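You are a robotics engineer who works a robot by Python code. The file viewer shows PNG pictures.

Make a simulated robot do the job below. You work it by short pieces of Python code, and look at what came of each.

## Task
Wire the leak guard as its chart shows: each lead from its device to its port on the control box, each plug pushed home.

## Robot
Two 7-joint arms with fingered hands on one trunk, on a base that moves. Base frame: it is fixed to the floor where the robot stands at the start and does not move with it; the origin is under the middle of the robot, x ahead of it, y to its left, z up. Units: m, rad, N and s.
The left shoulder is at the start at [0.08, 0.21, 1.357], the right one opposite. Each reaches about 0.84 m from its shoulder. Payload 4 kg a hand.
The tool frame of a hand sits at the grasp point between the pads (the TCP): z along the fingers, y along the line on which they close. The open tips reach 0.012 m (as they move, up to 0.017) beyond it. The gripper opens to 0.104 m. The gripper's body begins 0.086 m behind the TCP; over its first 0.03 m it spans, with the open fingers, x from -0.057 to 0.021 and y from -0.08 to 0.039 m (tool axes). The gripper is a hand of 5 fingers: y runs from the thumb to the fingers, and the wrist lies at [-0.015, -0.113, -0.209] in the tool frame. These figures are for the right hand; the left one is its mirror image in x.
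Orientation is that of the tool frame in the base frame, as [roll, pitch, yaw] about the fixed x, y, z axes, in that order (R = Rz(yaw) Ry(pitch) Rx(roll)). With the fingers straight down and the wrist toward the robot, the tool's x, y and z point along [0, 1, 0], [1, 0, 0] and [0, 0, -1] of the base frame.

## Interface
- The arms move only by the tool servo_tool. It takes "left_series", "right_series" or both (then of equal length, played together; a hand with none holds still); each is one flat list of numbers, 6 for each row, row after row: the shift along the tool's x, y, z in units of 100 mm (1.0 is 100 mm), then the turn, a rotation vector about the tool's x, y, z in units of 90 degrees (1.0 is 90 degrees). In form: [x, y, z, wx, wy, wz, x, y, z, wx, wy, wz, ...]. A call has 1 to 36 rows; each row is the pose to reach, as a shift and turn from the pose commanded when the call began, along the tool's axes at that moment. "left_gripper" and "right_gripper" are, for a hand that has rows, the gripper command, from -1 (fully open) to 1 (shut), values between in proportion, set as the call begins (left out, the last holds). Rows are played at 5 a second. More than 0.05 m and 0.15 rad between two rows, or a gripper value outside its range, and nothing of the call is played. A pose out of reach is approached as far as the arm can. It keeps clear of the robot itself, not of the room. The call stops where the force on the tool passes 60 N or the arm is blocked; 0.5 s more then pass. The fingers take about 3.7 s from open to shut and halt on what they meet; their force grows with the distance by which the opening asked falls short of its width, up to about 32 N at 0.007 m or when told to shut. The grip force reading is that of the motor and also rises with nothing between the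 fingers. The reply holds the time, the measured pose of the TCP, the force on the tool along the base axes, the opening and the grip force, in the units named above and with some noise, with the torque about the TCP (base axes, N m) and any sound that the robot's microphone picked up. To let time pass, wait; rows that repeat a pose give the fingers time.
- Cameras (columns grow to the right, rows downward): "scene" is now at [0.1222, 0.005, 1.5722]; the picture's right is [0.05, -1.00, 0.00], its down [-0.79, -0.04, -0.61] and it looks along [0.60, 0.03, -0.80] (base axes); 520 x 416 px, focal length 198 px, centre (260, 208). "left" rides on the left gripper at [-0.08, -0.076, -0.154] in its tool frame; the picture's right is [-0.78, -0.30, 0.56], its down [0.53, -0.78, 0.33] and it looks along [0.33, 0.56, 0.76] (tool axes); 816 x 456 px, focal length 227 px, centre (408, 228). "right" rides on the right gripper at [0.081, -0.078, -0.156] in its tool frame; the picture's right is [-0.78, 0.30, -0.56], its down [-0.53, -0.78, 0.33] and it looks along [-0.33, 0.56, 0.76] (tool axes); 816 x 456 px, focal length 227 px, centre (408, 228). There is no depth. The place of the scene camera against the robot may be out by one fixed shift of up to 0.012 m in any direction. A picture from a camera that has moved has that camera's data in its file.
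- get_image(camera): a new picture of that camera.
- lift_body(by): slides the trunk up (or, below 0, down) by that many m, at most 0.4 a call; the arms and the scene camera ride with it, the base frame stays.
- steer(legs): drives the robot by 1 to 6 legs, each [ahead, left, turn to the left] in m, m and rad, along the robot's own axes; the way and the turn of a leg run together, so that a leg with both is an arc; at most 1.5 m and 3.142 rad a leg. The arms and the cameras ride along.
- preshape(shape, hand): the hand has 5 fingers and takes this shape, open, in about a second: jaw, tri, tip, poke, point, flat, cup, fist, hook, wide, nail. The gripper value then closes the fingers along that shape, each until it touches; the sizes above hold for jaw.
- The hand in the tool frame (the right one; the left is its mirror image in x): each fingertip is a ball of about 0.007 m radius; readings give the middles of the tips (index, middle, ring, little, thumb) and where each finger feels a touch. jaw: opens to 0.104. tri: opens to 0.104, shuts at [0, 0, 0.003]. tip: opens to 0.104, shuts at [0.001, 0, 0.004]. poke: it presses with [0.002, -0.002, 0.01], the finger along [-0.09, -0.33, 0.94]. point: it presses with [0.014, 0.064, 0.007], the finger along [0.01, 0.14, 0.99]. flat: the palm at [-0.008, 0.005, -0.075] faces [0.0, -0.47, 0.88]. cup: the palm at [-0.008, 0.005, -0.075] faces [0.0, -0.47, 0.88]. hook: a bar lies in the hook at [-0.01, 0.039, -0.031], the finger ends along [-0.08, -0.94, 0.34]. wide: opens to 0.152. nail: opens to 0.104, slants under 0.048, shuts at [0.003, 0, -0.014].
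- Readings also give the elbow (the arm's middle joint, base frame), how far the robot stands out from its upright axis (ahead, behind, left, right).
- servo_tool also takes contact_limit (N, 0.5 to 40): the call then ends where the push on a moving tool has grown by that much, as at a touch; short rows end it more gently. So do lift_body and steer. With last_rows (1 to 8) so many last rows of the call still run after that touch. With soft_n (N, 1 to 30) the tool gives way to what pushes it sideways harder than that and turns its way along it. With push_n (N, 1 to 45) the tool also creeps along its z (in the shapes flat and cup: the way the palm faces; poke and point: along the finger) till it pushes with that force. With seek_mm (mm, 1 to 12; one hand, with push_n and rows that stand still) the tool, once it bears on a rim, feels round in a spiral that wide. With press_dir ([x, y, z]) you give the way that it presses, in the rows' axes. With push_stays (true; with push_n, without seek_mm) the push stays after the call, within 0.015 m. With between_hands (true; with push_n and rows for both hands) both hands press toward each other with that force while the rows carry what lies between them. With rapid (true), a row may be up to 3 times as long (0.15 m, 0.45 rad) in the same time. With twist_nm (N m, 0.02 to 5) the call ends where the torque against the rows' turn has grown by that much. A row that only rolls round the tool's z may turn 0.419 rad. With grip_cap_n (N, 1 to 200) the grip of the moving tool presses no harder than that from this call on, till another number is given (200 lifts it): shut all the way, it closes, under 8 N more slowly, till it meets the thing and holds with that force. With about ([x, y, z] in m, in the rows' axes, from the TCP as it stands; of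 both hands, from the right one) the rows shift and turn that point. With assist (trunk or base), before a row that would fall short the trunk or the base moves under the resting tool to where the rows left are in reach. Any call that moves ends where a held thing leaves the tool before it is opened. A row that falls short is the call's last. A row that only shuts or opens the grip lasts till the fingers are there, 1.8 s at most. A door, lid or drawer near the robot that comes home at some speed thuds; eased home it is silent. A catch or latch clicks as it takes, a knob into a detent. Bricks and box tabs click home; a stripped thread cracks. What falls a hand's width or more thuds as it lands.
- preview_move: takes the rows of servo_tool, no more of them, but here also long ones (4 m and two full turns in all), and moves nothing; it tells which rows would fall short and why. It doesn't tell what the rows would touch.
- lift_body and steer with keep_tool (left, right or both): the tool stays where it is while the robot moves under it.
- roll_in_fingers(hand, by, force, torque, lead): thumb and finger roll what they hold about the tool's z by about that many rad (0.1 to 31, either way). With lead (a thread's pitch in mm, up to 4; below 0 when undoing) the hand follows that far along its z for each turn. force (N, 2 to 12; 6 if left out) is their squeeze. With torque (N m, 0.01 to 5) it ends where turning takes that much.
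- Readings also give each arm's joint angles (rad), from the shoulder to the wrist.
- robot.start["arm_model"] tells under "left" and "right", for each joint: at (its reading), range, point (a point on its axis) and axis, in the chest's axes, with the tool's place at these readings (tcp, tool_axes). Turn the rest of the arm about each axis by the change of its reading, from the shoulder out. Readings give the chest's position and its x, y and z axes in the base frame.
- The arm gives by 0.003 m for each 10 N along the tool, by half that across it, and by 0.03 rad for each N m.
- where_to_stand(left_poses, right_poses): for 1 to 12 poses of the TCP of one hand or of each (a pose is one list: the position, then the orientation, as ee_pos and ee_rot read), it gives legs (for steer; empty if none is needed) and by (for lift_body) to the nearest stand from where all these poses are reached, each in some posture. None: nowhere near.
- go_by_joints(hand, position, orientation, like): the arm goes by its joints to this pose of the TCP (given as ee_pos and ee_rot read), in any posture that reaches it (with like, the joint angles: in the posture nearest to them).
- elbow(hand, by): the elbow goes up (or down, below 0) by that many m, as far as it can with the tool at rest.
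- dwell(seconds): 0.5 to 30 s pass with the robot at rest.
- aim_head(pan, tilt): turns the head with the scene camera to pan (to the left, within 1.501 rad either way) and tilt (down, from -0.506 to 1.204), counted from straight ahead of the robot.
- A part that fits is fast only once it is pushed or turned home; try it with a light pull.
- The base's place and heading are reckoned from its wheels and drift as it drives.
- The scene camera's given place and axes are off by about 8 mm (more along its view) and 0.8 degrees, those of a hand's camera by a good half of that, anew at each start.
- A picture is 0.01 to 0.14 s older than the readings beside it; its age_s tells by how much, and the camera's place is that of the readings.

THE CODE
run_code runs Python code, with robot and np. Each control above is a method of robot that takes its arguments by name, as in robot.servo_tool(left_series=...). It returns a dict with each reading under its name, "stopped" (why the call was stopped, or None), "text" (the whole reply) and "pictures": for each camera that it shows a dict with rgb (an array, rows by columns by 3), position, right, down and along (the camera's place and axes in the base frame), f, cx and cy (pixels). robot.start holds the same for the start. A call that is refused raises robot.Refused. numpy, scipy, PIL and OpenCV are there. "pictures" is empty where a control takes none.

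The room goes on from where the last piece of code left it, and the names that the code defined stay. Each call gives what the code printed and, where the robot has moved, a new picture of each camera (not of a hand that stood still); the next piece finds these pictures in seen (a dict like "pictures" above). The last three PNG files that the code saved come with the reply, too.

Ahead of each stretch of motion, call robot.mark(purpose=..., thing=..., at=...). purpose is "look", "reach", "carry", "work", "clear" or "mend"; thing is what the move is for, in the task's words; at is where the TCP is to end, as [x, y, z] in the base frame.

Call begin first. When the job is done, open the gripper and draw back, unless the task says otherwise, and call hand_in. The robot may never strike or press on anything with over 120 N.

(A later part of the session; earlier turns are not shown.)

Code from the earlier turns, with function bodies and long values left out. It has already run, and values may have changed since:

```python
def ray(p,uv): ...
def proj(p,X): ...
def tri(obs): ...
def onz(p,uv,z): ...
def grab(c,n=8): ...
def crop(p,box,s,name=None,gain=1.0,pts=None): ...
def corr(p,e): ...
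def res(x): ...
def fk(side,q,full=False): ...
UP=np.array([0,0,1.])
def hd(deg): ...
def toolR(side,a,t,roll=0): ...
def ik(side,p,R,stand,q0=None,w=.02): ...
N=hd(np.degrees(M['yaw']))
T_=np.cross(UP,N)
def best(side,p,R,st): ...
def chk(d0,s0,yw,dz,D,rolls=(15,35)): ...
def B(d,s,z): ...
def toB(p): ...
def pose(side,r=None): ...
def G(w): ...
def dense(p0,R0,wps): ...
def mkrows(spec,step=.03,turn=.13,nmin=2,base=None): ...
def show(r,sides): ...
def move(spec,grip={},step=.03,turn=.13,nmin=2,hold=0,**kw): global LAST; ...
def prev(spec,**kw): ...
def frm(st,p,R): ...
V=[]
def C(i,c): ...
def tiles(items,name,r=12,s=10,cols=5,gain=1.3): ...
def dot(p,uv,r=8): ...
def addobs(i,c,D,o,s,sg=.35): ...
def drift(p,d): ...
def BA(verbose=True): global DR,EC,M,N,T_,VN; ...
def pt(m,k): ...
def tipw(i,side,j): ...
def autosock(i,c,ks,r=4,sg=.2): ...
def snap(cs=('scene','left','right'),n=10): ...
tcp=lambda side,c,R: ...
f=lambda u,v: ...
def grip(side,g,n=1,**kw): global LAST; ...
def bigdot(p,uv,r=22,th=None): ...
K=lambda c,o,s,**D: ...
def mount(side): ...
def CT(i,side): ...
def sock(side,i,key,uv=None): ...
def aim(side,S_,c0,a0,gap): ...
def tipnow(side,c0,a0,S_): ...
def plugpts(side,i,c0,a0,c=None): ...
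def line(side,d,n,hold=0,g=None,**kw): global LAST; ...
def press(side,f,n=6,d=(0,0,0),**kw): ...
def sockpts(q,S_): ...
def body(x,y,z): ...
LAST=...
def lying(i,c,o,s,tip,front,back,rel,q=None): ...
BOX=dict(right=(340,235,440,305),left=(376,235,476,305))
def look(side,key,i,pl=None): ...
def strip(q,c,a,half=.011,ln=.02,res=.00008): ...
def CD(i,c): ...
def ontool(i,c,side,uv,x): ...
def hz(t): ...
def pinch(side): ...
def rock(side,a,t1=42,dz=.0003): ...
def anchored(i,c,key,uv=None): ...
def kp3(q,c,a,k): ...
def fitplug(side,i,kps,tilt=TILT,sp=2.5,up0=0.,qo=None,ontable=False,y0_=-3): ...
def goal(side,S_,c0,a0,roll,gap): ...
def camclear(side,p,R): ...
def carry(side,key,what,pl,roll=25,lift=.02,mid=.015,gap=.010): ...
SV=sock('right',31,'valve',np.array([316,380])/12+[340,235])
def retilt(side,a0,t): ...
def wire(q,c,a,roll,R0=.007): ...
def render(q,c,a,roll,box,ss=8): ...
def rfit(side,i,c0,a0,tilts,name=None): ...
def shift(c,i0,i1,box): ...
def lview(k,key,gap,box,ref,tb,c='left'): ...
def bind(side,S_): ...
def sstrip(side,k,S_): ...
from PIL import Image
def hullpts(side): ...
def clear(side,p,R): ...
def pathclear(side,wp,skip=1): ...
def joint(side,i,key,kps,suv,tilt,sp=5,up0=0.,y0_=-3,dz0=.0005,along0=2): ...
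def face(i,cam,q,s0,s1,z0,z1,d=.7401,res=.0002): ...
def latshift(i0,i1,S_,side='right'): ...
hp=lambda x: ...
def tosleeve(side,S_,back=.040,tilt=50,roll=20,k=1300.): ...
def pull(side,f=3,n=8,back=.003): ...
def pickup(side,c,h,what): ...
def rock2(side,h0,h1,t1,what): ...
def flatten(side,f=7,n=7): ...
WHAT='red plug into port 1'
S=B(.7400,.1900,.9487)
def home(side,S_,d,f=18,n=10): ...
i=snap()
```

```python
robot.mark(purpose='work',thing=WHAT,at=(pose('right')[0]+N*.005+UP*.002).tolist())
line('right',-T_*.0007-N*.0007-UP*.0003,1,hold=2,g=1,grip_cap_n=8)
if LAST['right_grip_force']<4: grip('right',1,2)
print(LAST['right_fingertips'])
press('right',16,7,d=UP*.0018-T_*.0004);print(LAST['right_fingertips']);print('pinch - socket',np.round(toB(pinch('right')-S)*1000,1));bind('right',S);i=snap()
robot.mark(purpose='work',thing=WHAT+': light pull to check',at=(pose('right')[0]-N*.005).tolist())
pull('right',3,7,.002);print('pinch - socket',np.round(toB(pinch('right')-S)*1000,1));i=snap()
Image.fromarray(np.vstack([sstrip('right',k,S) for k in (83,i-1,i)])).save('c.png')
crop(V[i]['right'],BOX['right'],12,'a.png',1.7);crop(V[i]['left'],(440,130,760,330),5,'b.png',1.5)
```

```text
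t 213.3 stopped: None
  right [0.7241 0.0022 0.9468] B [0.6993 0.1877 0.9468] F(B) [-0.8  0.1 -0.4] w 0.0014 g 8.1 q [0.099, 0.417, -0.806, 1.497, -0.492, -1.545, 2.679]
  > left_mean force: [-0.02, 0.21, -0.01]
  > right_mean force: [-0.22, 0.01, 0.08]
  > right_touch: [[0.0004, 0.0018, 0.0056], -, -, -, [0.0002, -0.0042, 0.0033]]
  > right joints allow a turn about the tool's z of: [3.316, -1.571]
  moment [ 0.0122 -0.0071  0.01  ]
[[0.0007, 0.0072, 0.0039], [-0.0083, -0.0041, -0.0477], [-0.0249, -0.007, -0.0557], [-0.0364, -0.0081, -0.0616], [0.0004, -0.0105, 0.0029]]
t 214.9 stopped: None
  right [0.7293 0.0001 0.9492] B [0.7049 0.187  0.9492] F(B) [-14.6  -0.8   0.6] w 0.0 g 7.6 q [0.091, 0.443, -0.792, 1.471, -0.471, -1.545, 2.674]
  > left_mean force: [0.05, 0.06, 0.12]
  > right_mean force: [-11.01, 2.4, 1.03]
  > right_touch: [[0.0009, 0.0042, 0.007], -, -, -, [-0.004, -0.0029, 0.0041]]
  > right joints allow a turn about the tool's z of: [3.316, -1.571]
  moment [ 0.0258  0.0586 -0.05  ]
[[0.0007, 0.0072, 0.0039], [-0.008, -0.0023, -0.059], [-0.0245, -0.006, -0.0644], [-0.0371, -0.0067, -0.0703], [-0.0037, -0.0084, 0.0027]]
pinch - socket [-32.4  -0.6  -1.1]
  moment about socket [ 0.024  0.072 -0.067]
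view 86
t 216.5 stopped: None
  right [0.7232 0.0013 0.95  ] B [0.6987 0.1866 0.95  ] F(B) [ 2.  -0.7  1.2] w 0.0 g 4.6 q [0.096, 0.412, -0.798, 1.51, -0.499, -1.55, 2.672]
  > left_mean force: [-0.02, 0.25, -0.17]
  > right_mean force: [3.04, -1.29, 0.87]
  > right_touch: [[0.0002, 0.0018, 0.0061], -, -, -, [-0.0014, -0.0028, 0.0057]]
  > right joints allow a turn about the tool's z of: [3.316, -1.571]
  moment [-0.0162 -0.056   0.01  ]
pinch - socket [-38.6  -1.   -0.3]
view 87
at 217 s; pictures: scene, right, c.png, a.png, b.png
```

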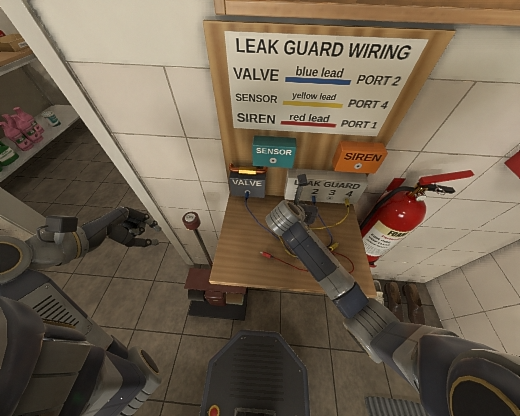

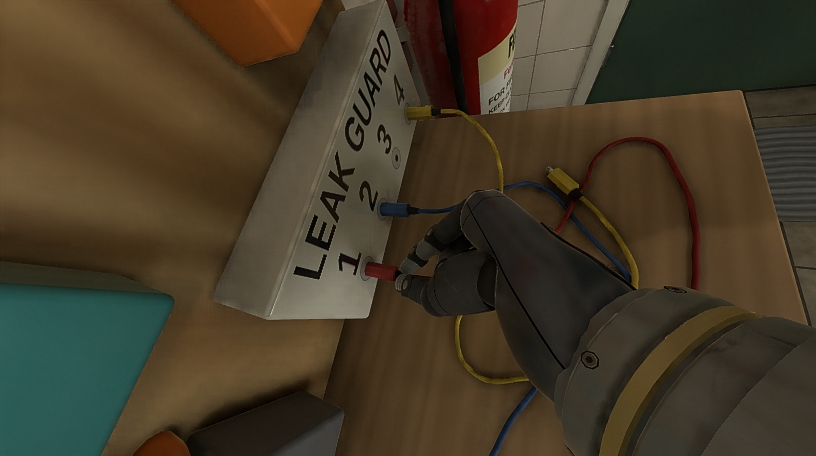

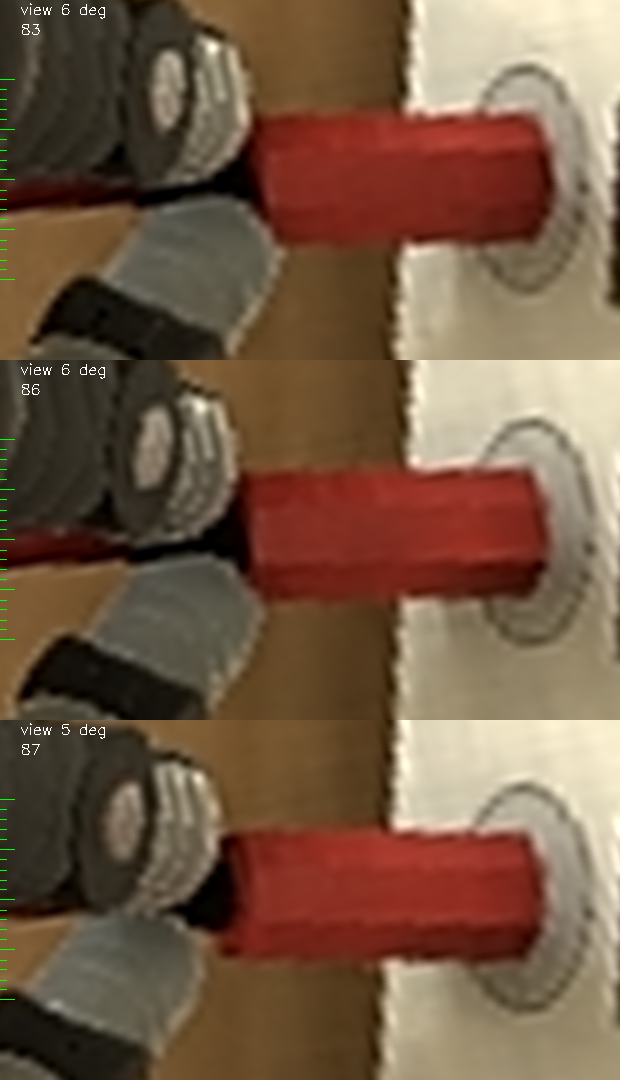

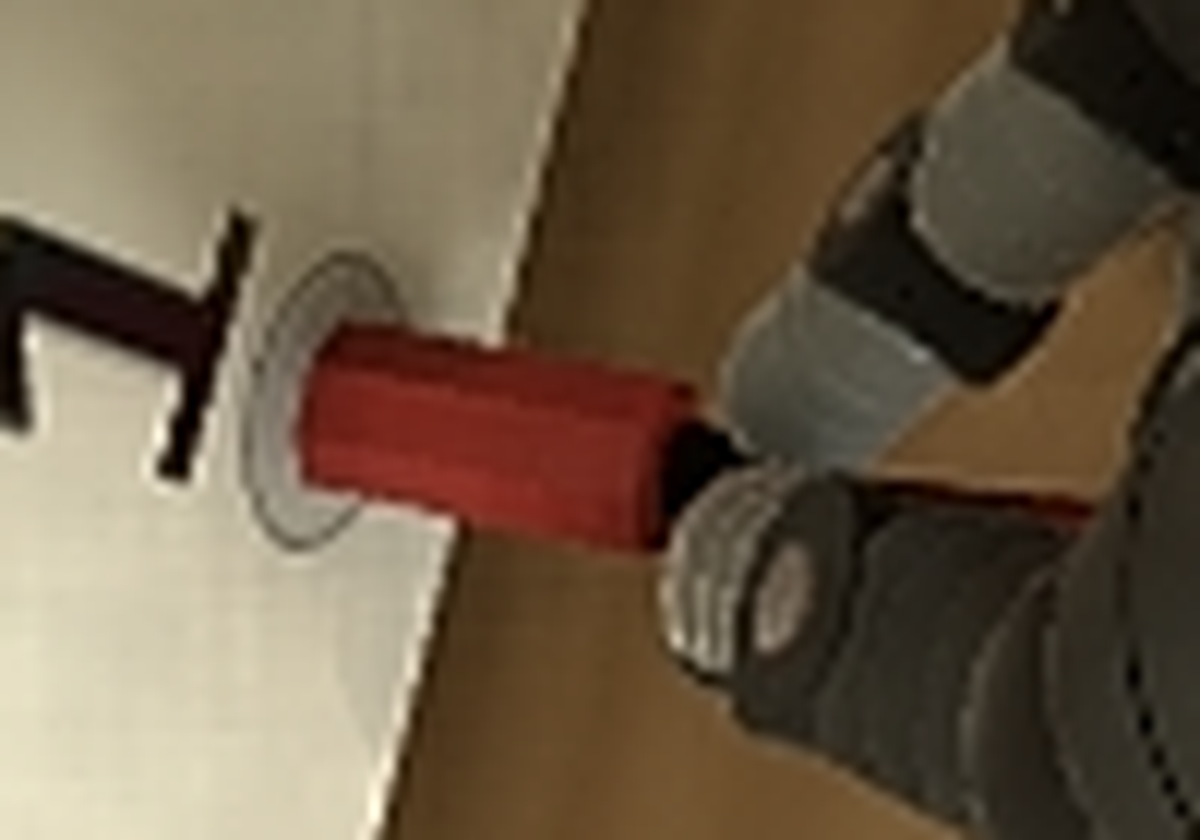

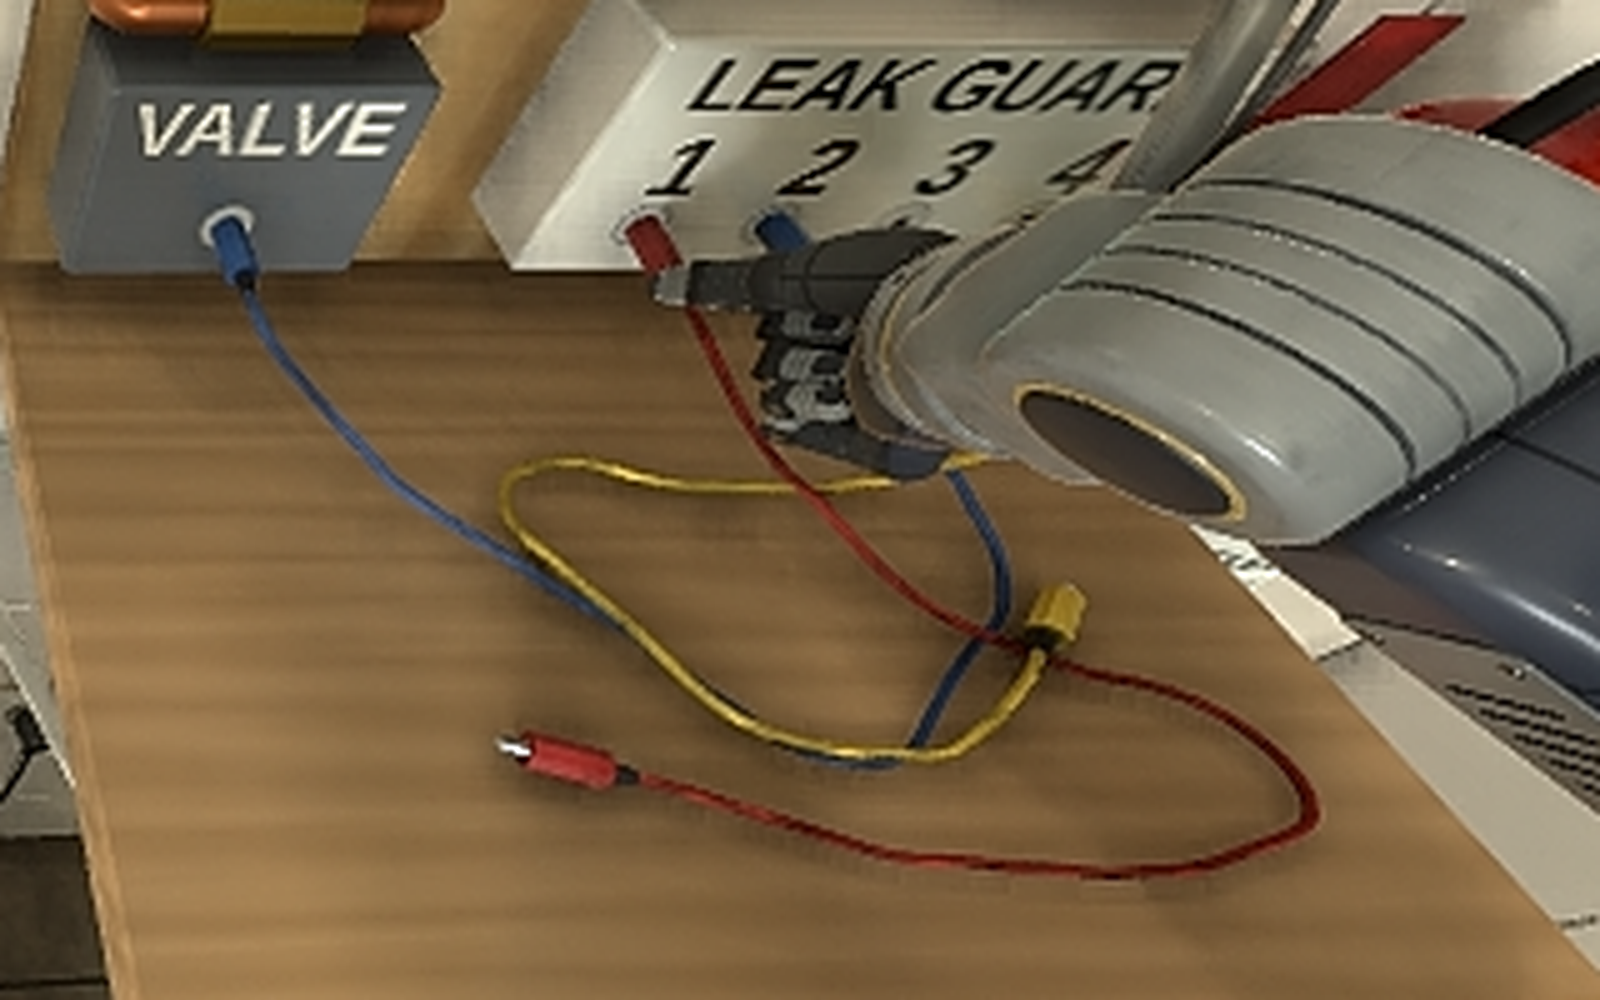

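```python
S2=B(.7401,.1300,.9487);S4=B(.7401,.009,.9487)
Image.fromarray(np.vstack([sstrip('right',85,S),sstrip('right',85,S2),sstrip('right',68,S2)])).save('a.png')
Image.fromarray(np.vstack([np.hstack([sstrip('left',84,S),sstrip('left',83,S)]),np.hstack([sstrip('left',85,S),sstrip('left',86,S)]),np.hstack([sstrip('left',74,S2),sstrip('left',68,S2)]),np.hstack([sstrip('left',74,SV),sstrip('left',54,S4)])])).save('b.png')
crop(V[74]['right'],(440,60,760,170),5,'c.png',1.5)
```

```text
at 217 s; pictures: a.png, b.png, c.png
```

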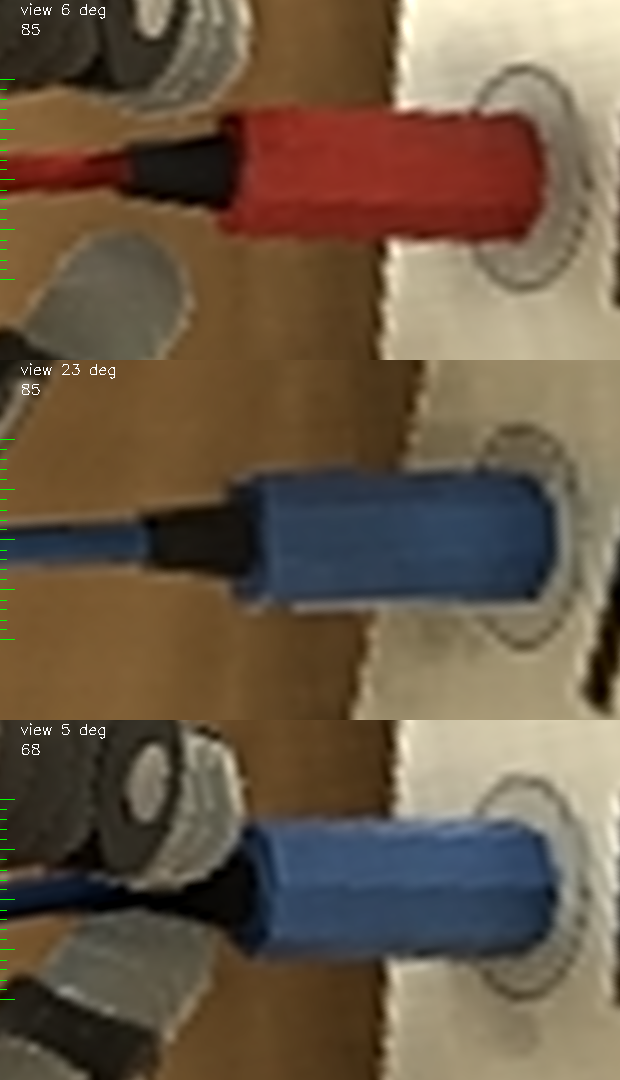

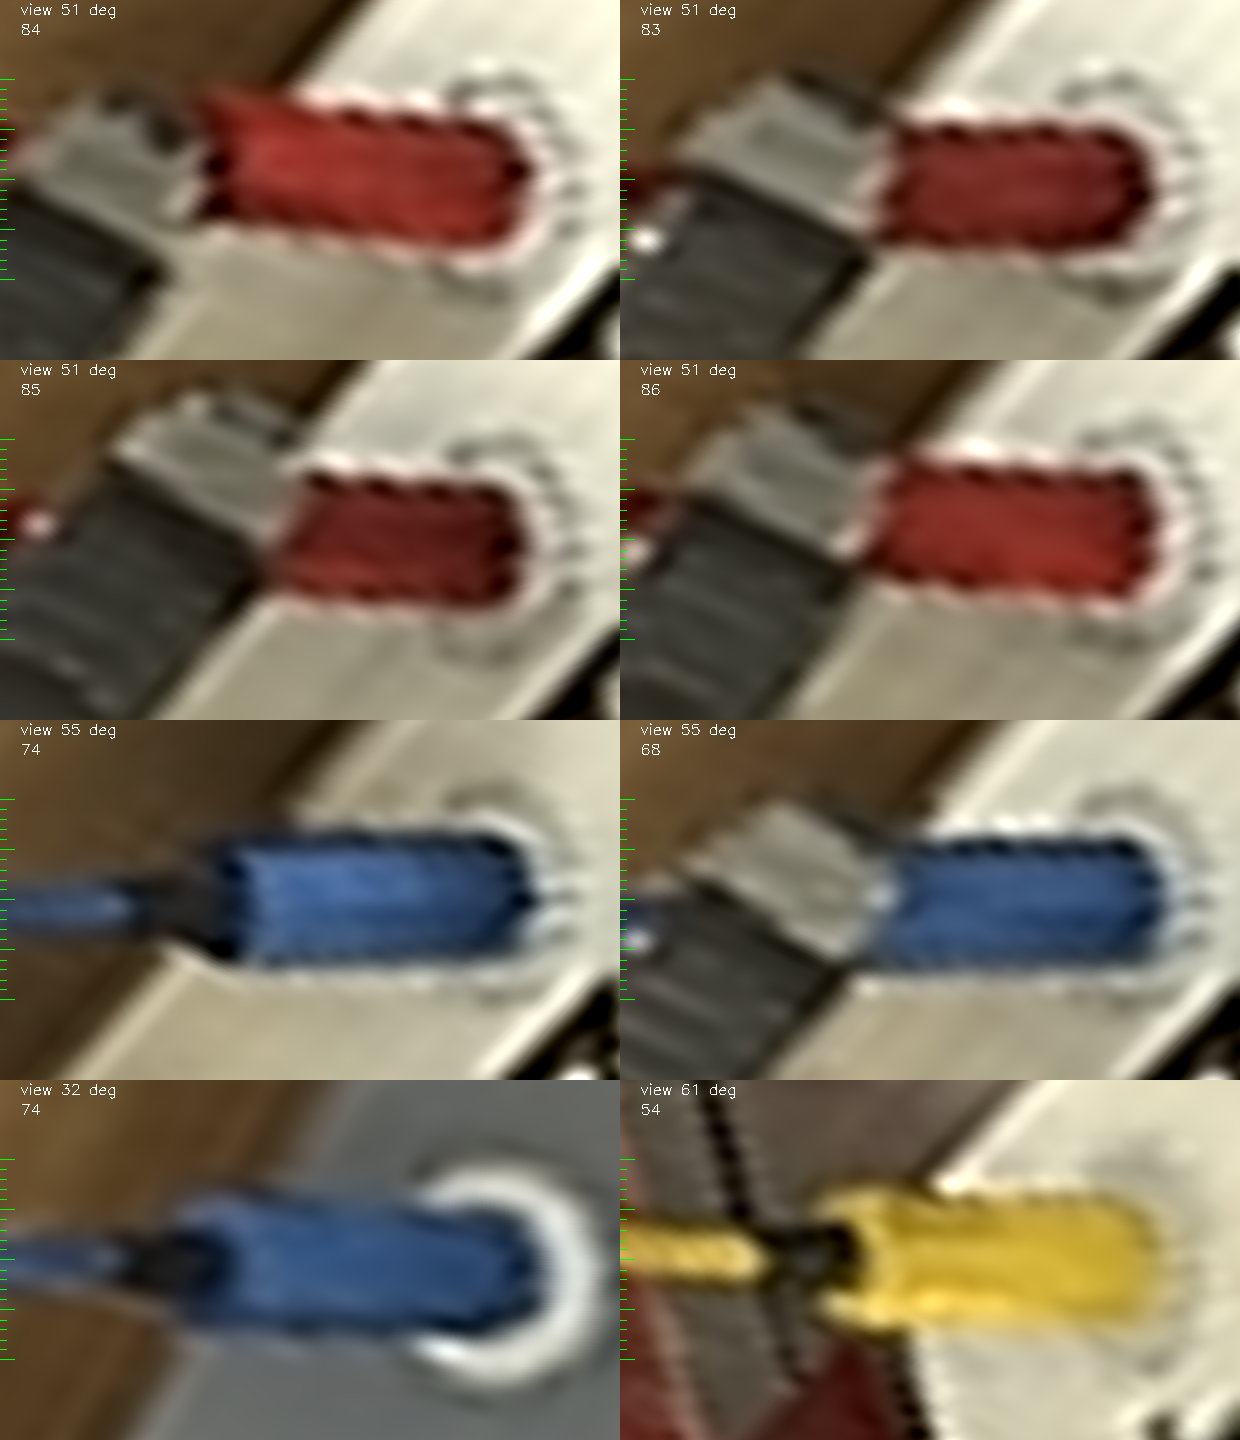

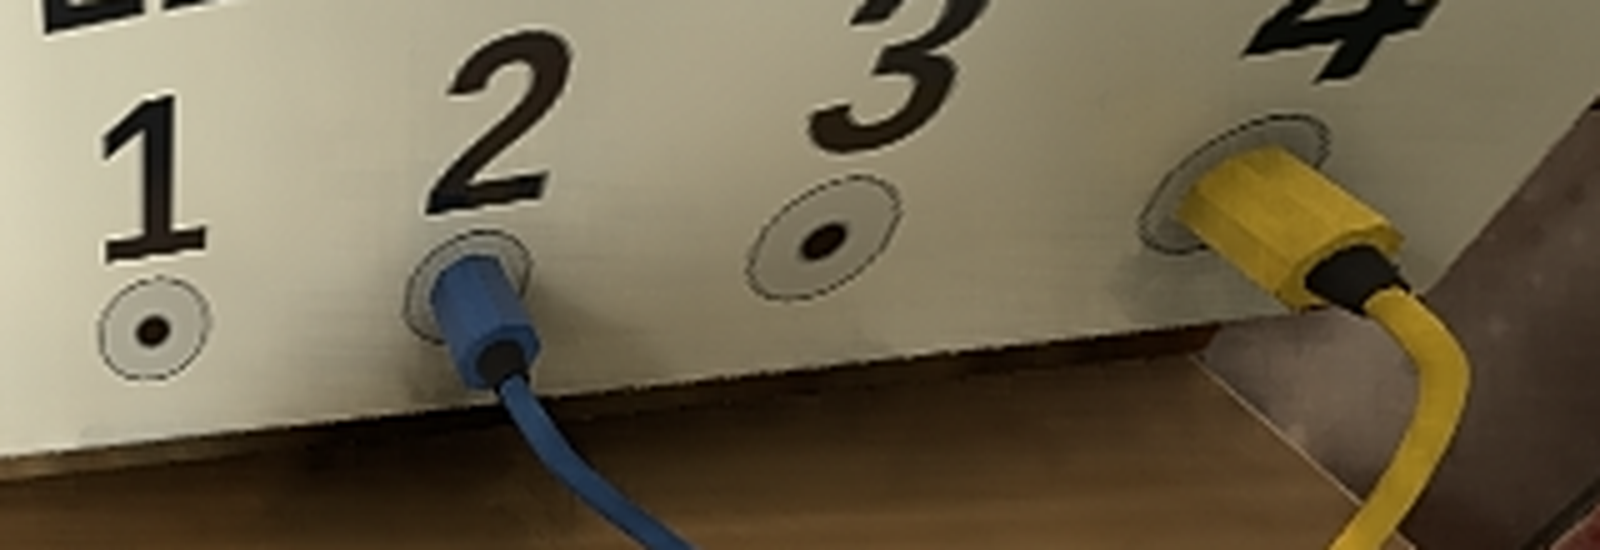

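```python
robot.mark(purpose='mend',thing=WHAT,at=(pose('right')[0]+N*.007).tolist())
grip('right',G(.013));d=toB(pinch('right')-S);print(np.round(d*1000,1))
line('right',N*(-.0365-d[0])+UP*(-.0042-d[2])*.5+UP*(-.004)*.5+T_*(-d[1])*.5,2);print('pinch - socket',np.round(toB(pinch('right')-S)*1000,1))
grip('right',1,2,grip_cap_n=8)
if LAST['right_grip_force']<4: grip('right',1,2)
press('right',19,9,d=UP*.004+T_*.001);print(LAST['right_fingertips']);print('pinch - socket',np.round(toB(pinch('right')-S)*1000,1));bind('right',S);i=snap()
Image.fromarray(np.vstack([np.hstack([sstrip('right',k,S),sstrip('left',k,S)]) for k in (83,86,i)])).save('c.png')
```

```text
t 217.6 stopped: None
  right [0.7224 0.0029 0.9491] B [0.6975 0.188  0.9491] F(B) [-0.4 -0.7 -0.2] w 0.0122 g 0.1 q [0.096, 0.41, -0.799, 1.51, -0.497, -1.55, 2.672]
  > left_mean force: [-0.05, -0.08, 0.17]
  > right_mean force: [0.92, -0.37, 0.69]
  > right joints allow a turn about the tool's z of: [3.316, -1.571]
[[0.0009, 0.0135, 0.0037], [-0.0092, -0.0015, -0.0469], [-0.025, -0.0076, -0.0552], [-0.0352, -0.008, -0.0618], [-0.0004, -0.0147, 0.003]]
[-39.8   0.3  -1.2]
t 218.6 stopped: None
  right [0.7248 0.0014 0.9449] B [0.7002 0.1871 0.9449] F(B) [-0.2  0.9 -0.2] w 0.0123 g 0.1 q [0.094, 0.414, -0.796, 1.492, -0.496, -1.536, 2.677]
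  > right joints allow a turn about the tool's z of: [3.316, -1.571]
  moment [0.029  0.0077 0.    ]
pinch - socket [-37.1  -0.5  -5.4]
t 220.1 stopped: None
  right [0.725  0.0016 0.9447] B [0.7004 0.1874 0.9447] F(B) [0.6 1.1 0.9] w 0.0015 g 5.4 q [0.094, 0.414, -0.796, 1.492, -0.496, -1.536, 2.679]
  > left_mean force: [0.07, -0.01, -0.09]
  > right_mean force: [-0.14, 0.48, 0.08]
  > right_touch: [[0.0023, 0.003, 0.0041], -, -, -, [0.0009, -0.0033, 0.0027]]
  > right joints allow a turn about the tool's z of: [3.316, -1.571]
[[0.0005, 0.0082, 0.0039], [-0.0093, -0.0029, -0.0528], [-0.0241, -0.0074, -0.0606], [-0.0355, -0.0073, -0.0678], [0.0003, -0.0096, 0.0022]]
t 222.2 stopped: None
  right [ 0.73   -0.0001  0.9484] B [0.7056 0.187  0.9484] F(B) [-19.2  -0.5  -0.4] w 0.0015 g 7.4 q [0.077, 0.452, -0.78, 1.456, -0.466, -1.546, 2.674]
  > left_mean force: [-0.01, 0.09, -0.07]
  > right_mean force: [-14.4, 3.13, -0.62]
  > right_touch: [[0.0033, 0.0056, 0.0063], -, -, -, [-0.0006, -0.0028, 0.0021]]
  > right joints allow a turn about the tool's z of: [3.316, -1.571]
  moment [-0.0134  0.0896 -0.11  ]
[[0.0005, 0.0082, 0.0039], [-0.0098, -0.0018, -0.0592], [-0.0253, -0.004, -0.0652], [-0.0377, -0.0049, -0.07], [-0.0034, -0.007, 0.0026]]
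pinch - socket [-31.7  -0.7  -1.9]
  moment about socket [-0.012  0.082 -0.149]
view 88
at 222 s; pictures: scene, right, c.png
```

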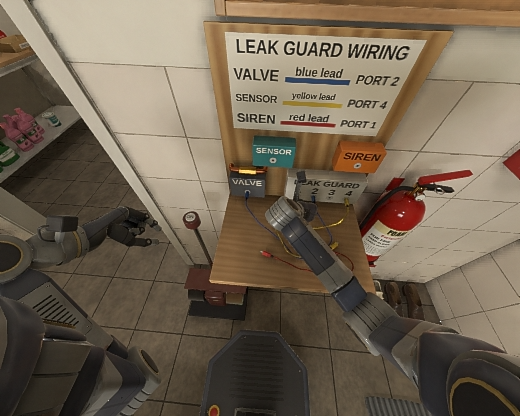

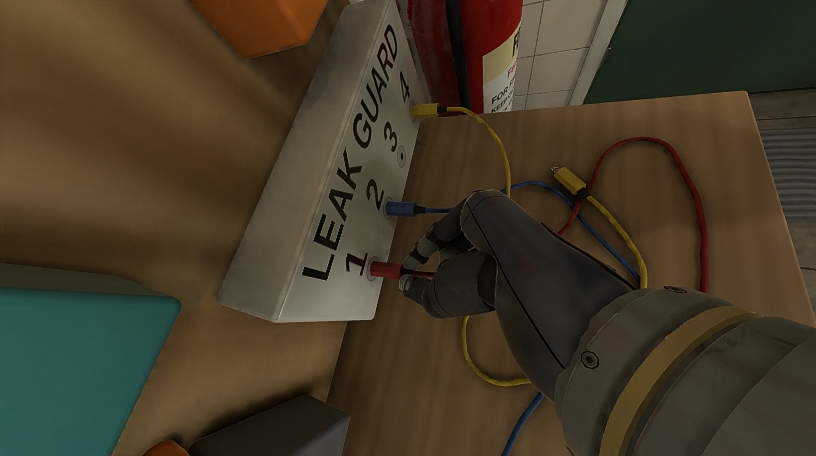

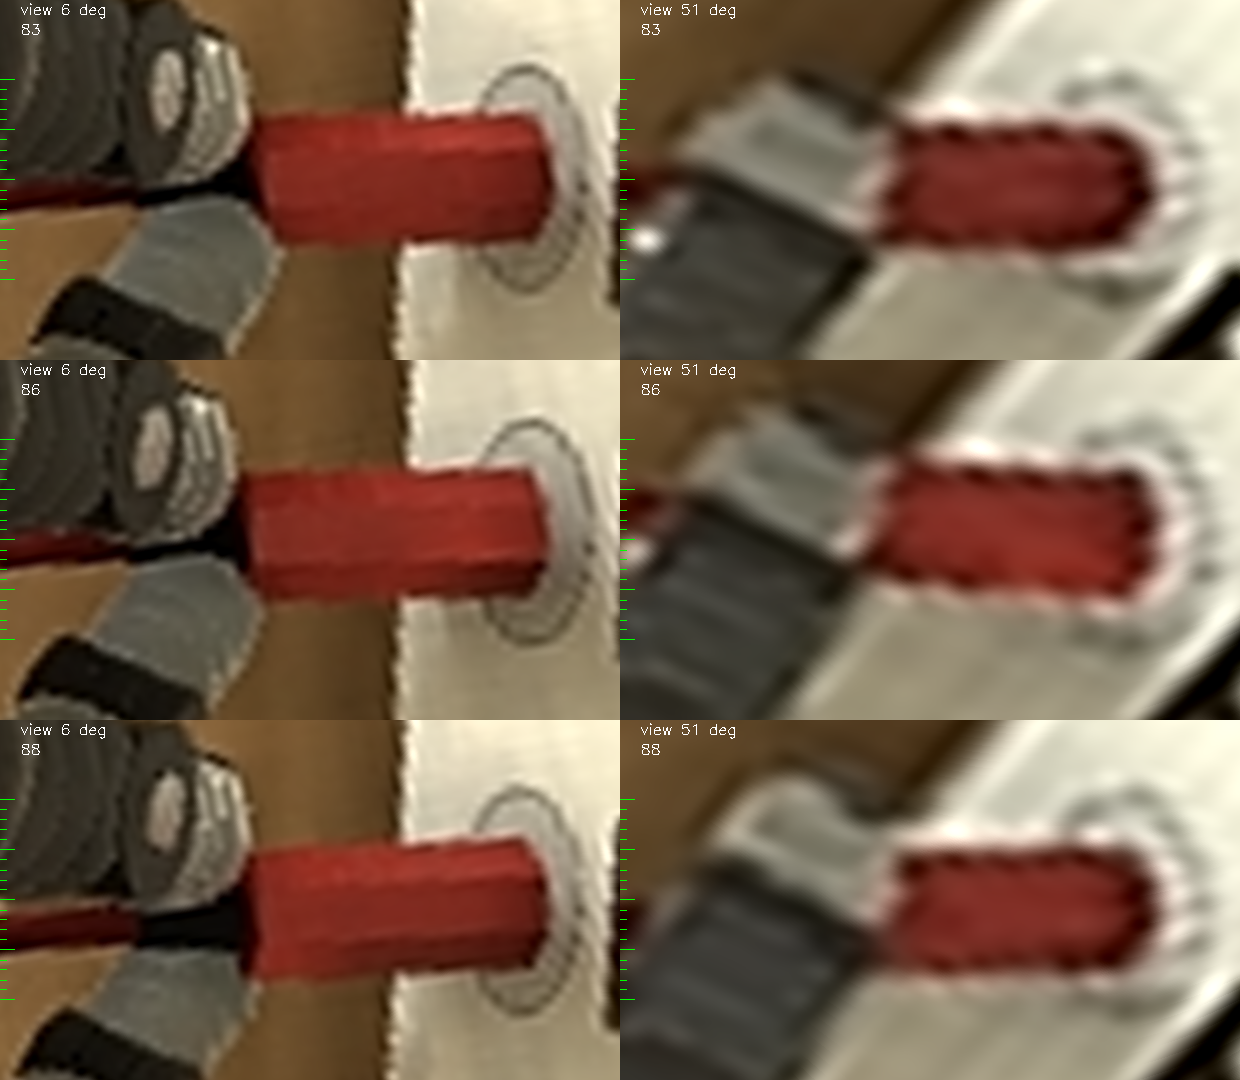

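```python
press('right',19,4,d=UP*.0012+T_*.0018);bind('right',S);i=snap()
robot.mark(purpose='clear',thing='red plug in port 1',at=(pose('right')[0]-N*.006).tolist())
line('right',-N*.0095-UP*.0015-T_*.003,3);bind('right',S)
line('right',-N*.003,1,g=G(.021));i=snap()
Image.fromarray(np.vstack([np.hstack([sstrip('right',k,X),sstrip('left',k,X)]) for k,X in ((83,S),(i-1,S),(i,S),(i,S2))])).save('c.png')
crop(V[i]['right'],(500,120,640,260),8,'a.png',1.7);crop(V[i]['left'],(440,130,760,330),5,'b.png',1.5)
```

```text
t 223.2 stopped: None
  right [0.7317 0.0007 0.9481] B [0.7071 0.1882 0.9481] F(B) [-19.6  -2.3  -1.7] w 0.0015 g 8.0 q [0.07, 0.457, -0.778, 1.454, -0.464, -1.553, 2.676]
  > left_mean force: [-0.05, -0.18, -0.69]
  > right_mean force: [-18.98, 2.93, -1.41]
  > right_touch: [[0.0027, 0.0055, 0.0058], -, -, -, [-0.0013, -0.0025, 0.0023]]
  > right joints allow a turn about the tool's z of: [3.316, -1.571]
  moment [-0.0231  0.087  -0.08  ]
  moment about socket [-0.021  0.043 -0.04 ]
view 89
t 224.1 stopped: None
  right [0.731  0.0003 0.9475] B [0.7065 0.1876 0.9475] F(B) [-4.4  1.1  0. ] w 0.0014 g 8.2 q [0.084, 0.433, -0.782, 1.478, -0.482, -1.541, 2.67]
  > right_touch: [[0.0031, 0.0036, 0.005], -, -, -, [-0.0005, -0.0035, 0.0023]]
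  > right joints allow a turn about the tool's z of: [3.316, -1.571]
  moment [-0.0154  0.058  -0.06  ]
  moment about socket [-0.014  0.063 -0.107]
t 224.7 stopped: None
  right [0.7276 0.0004 0.9504] B [0.7032 0.1869 0.9504] F(B) [ 0.9 -0.3 -0.1] w 0.0136 g 0.1 q [0.086, 0.426, -0.782, 1.491, -0.49, -1.543, 2.669]
  > right joints allow a turn about the tool's z of: [3.316, -1.571]
  moment [-0.0264 -0.0174 -0.03  ]
view 90
at 225 s; pictures: scene, right, c.png, a.png, b.png
```

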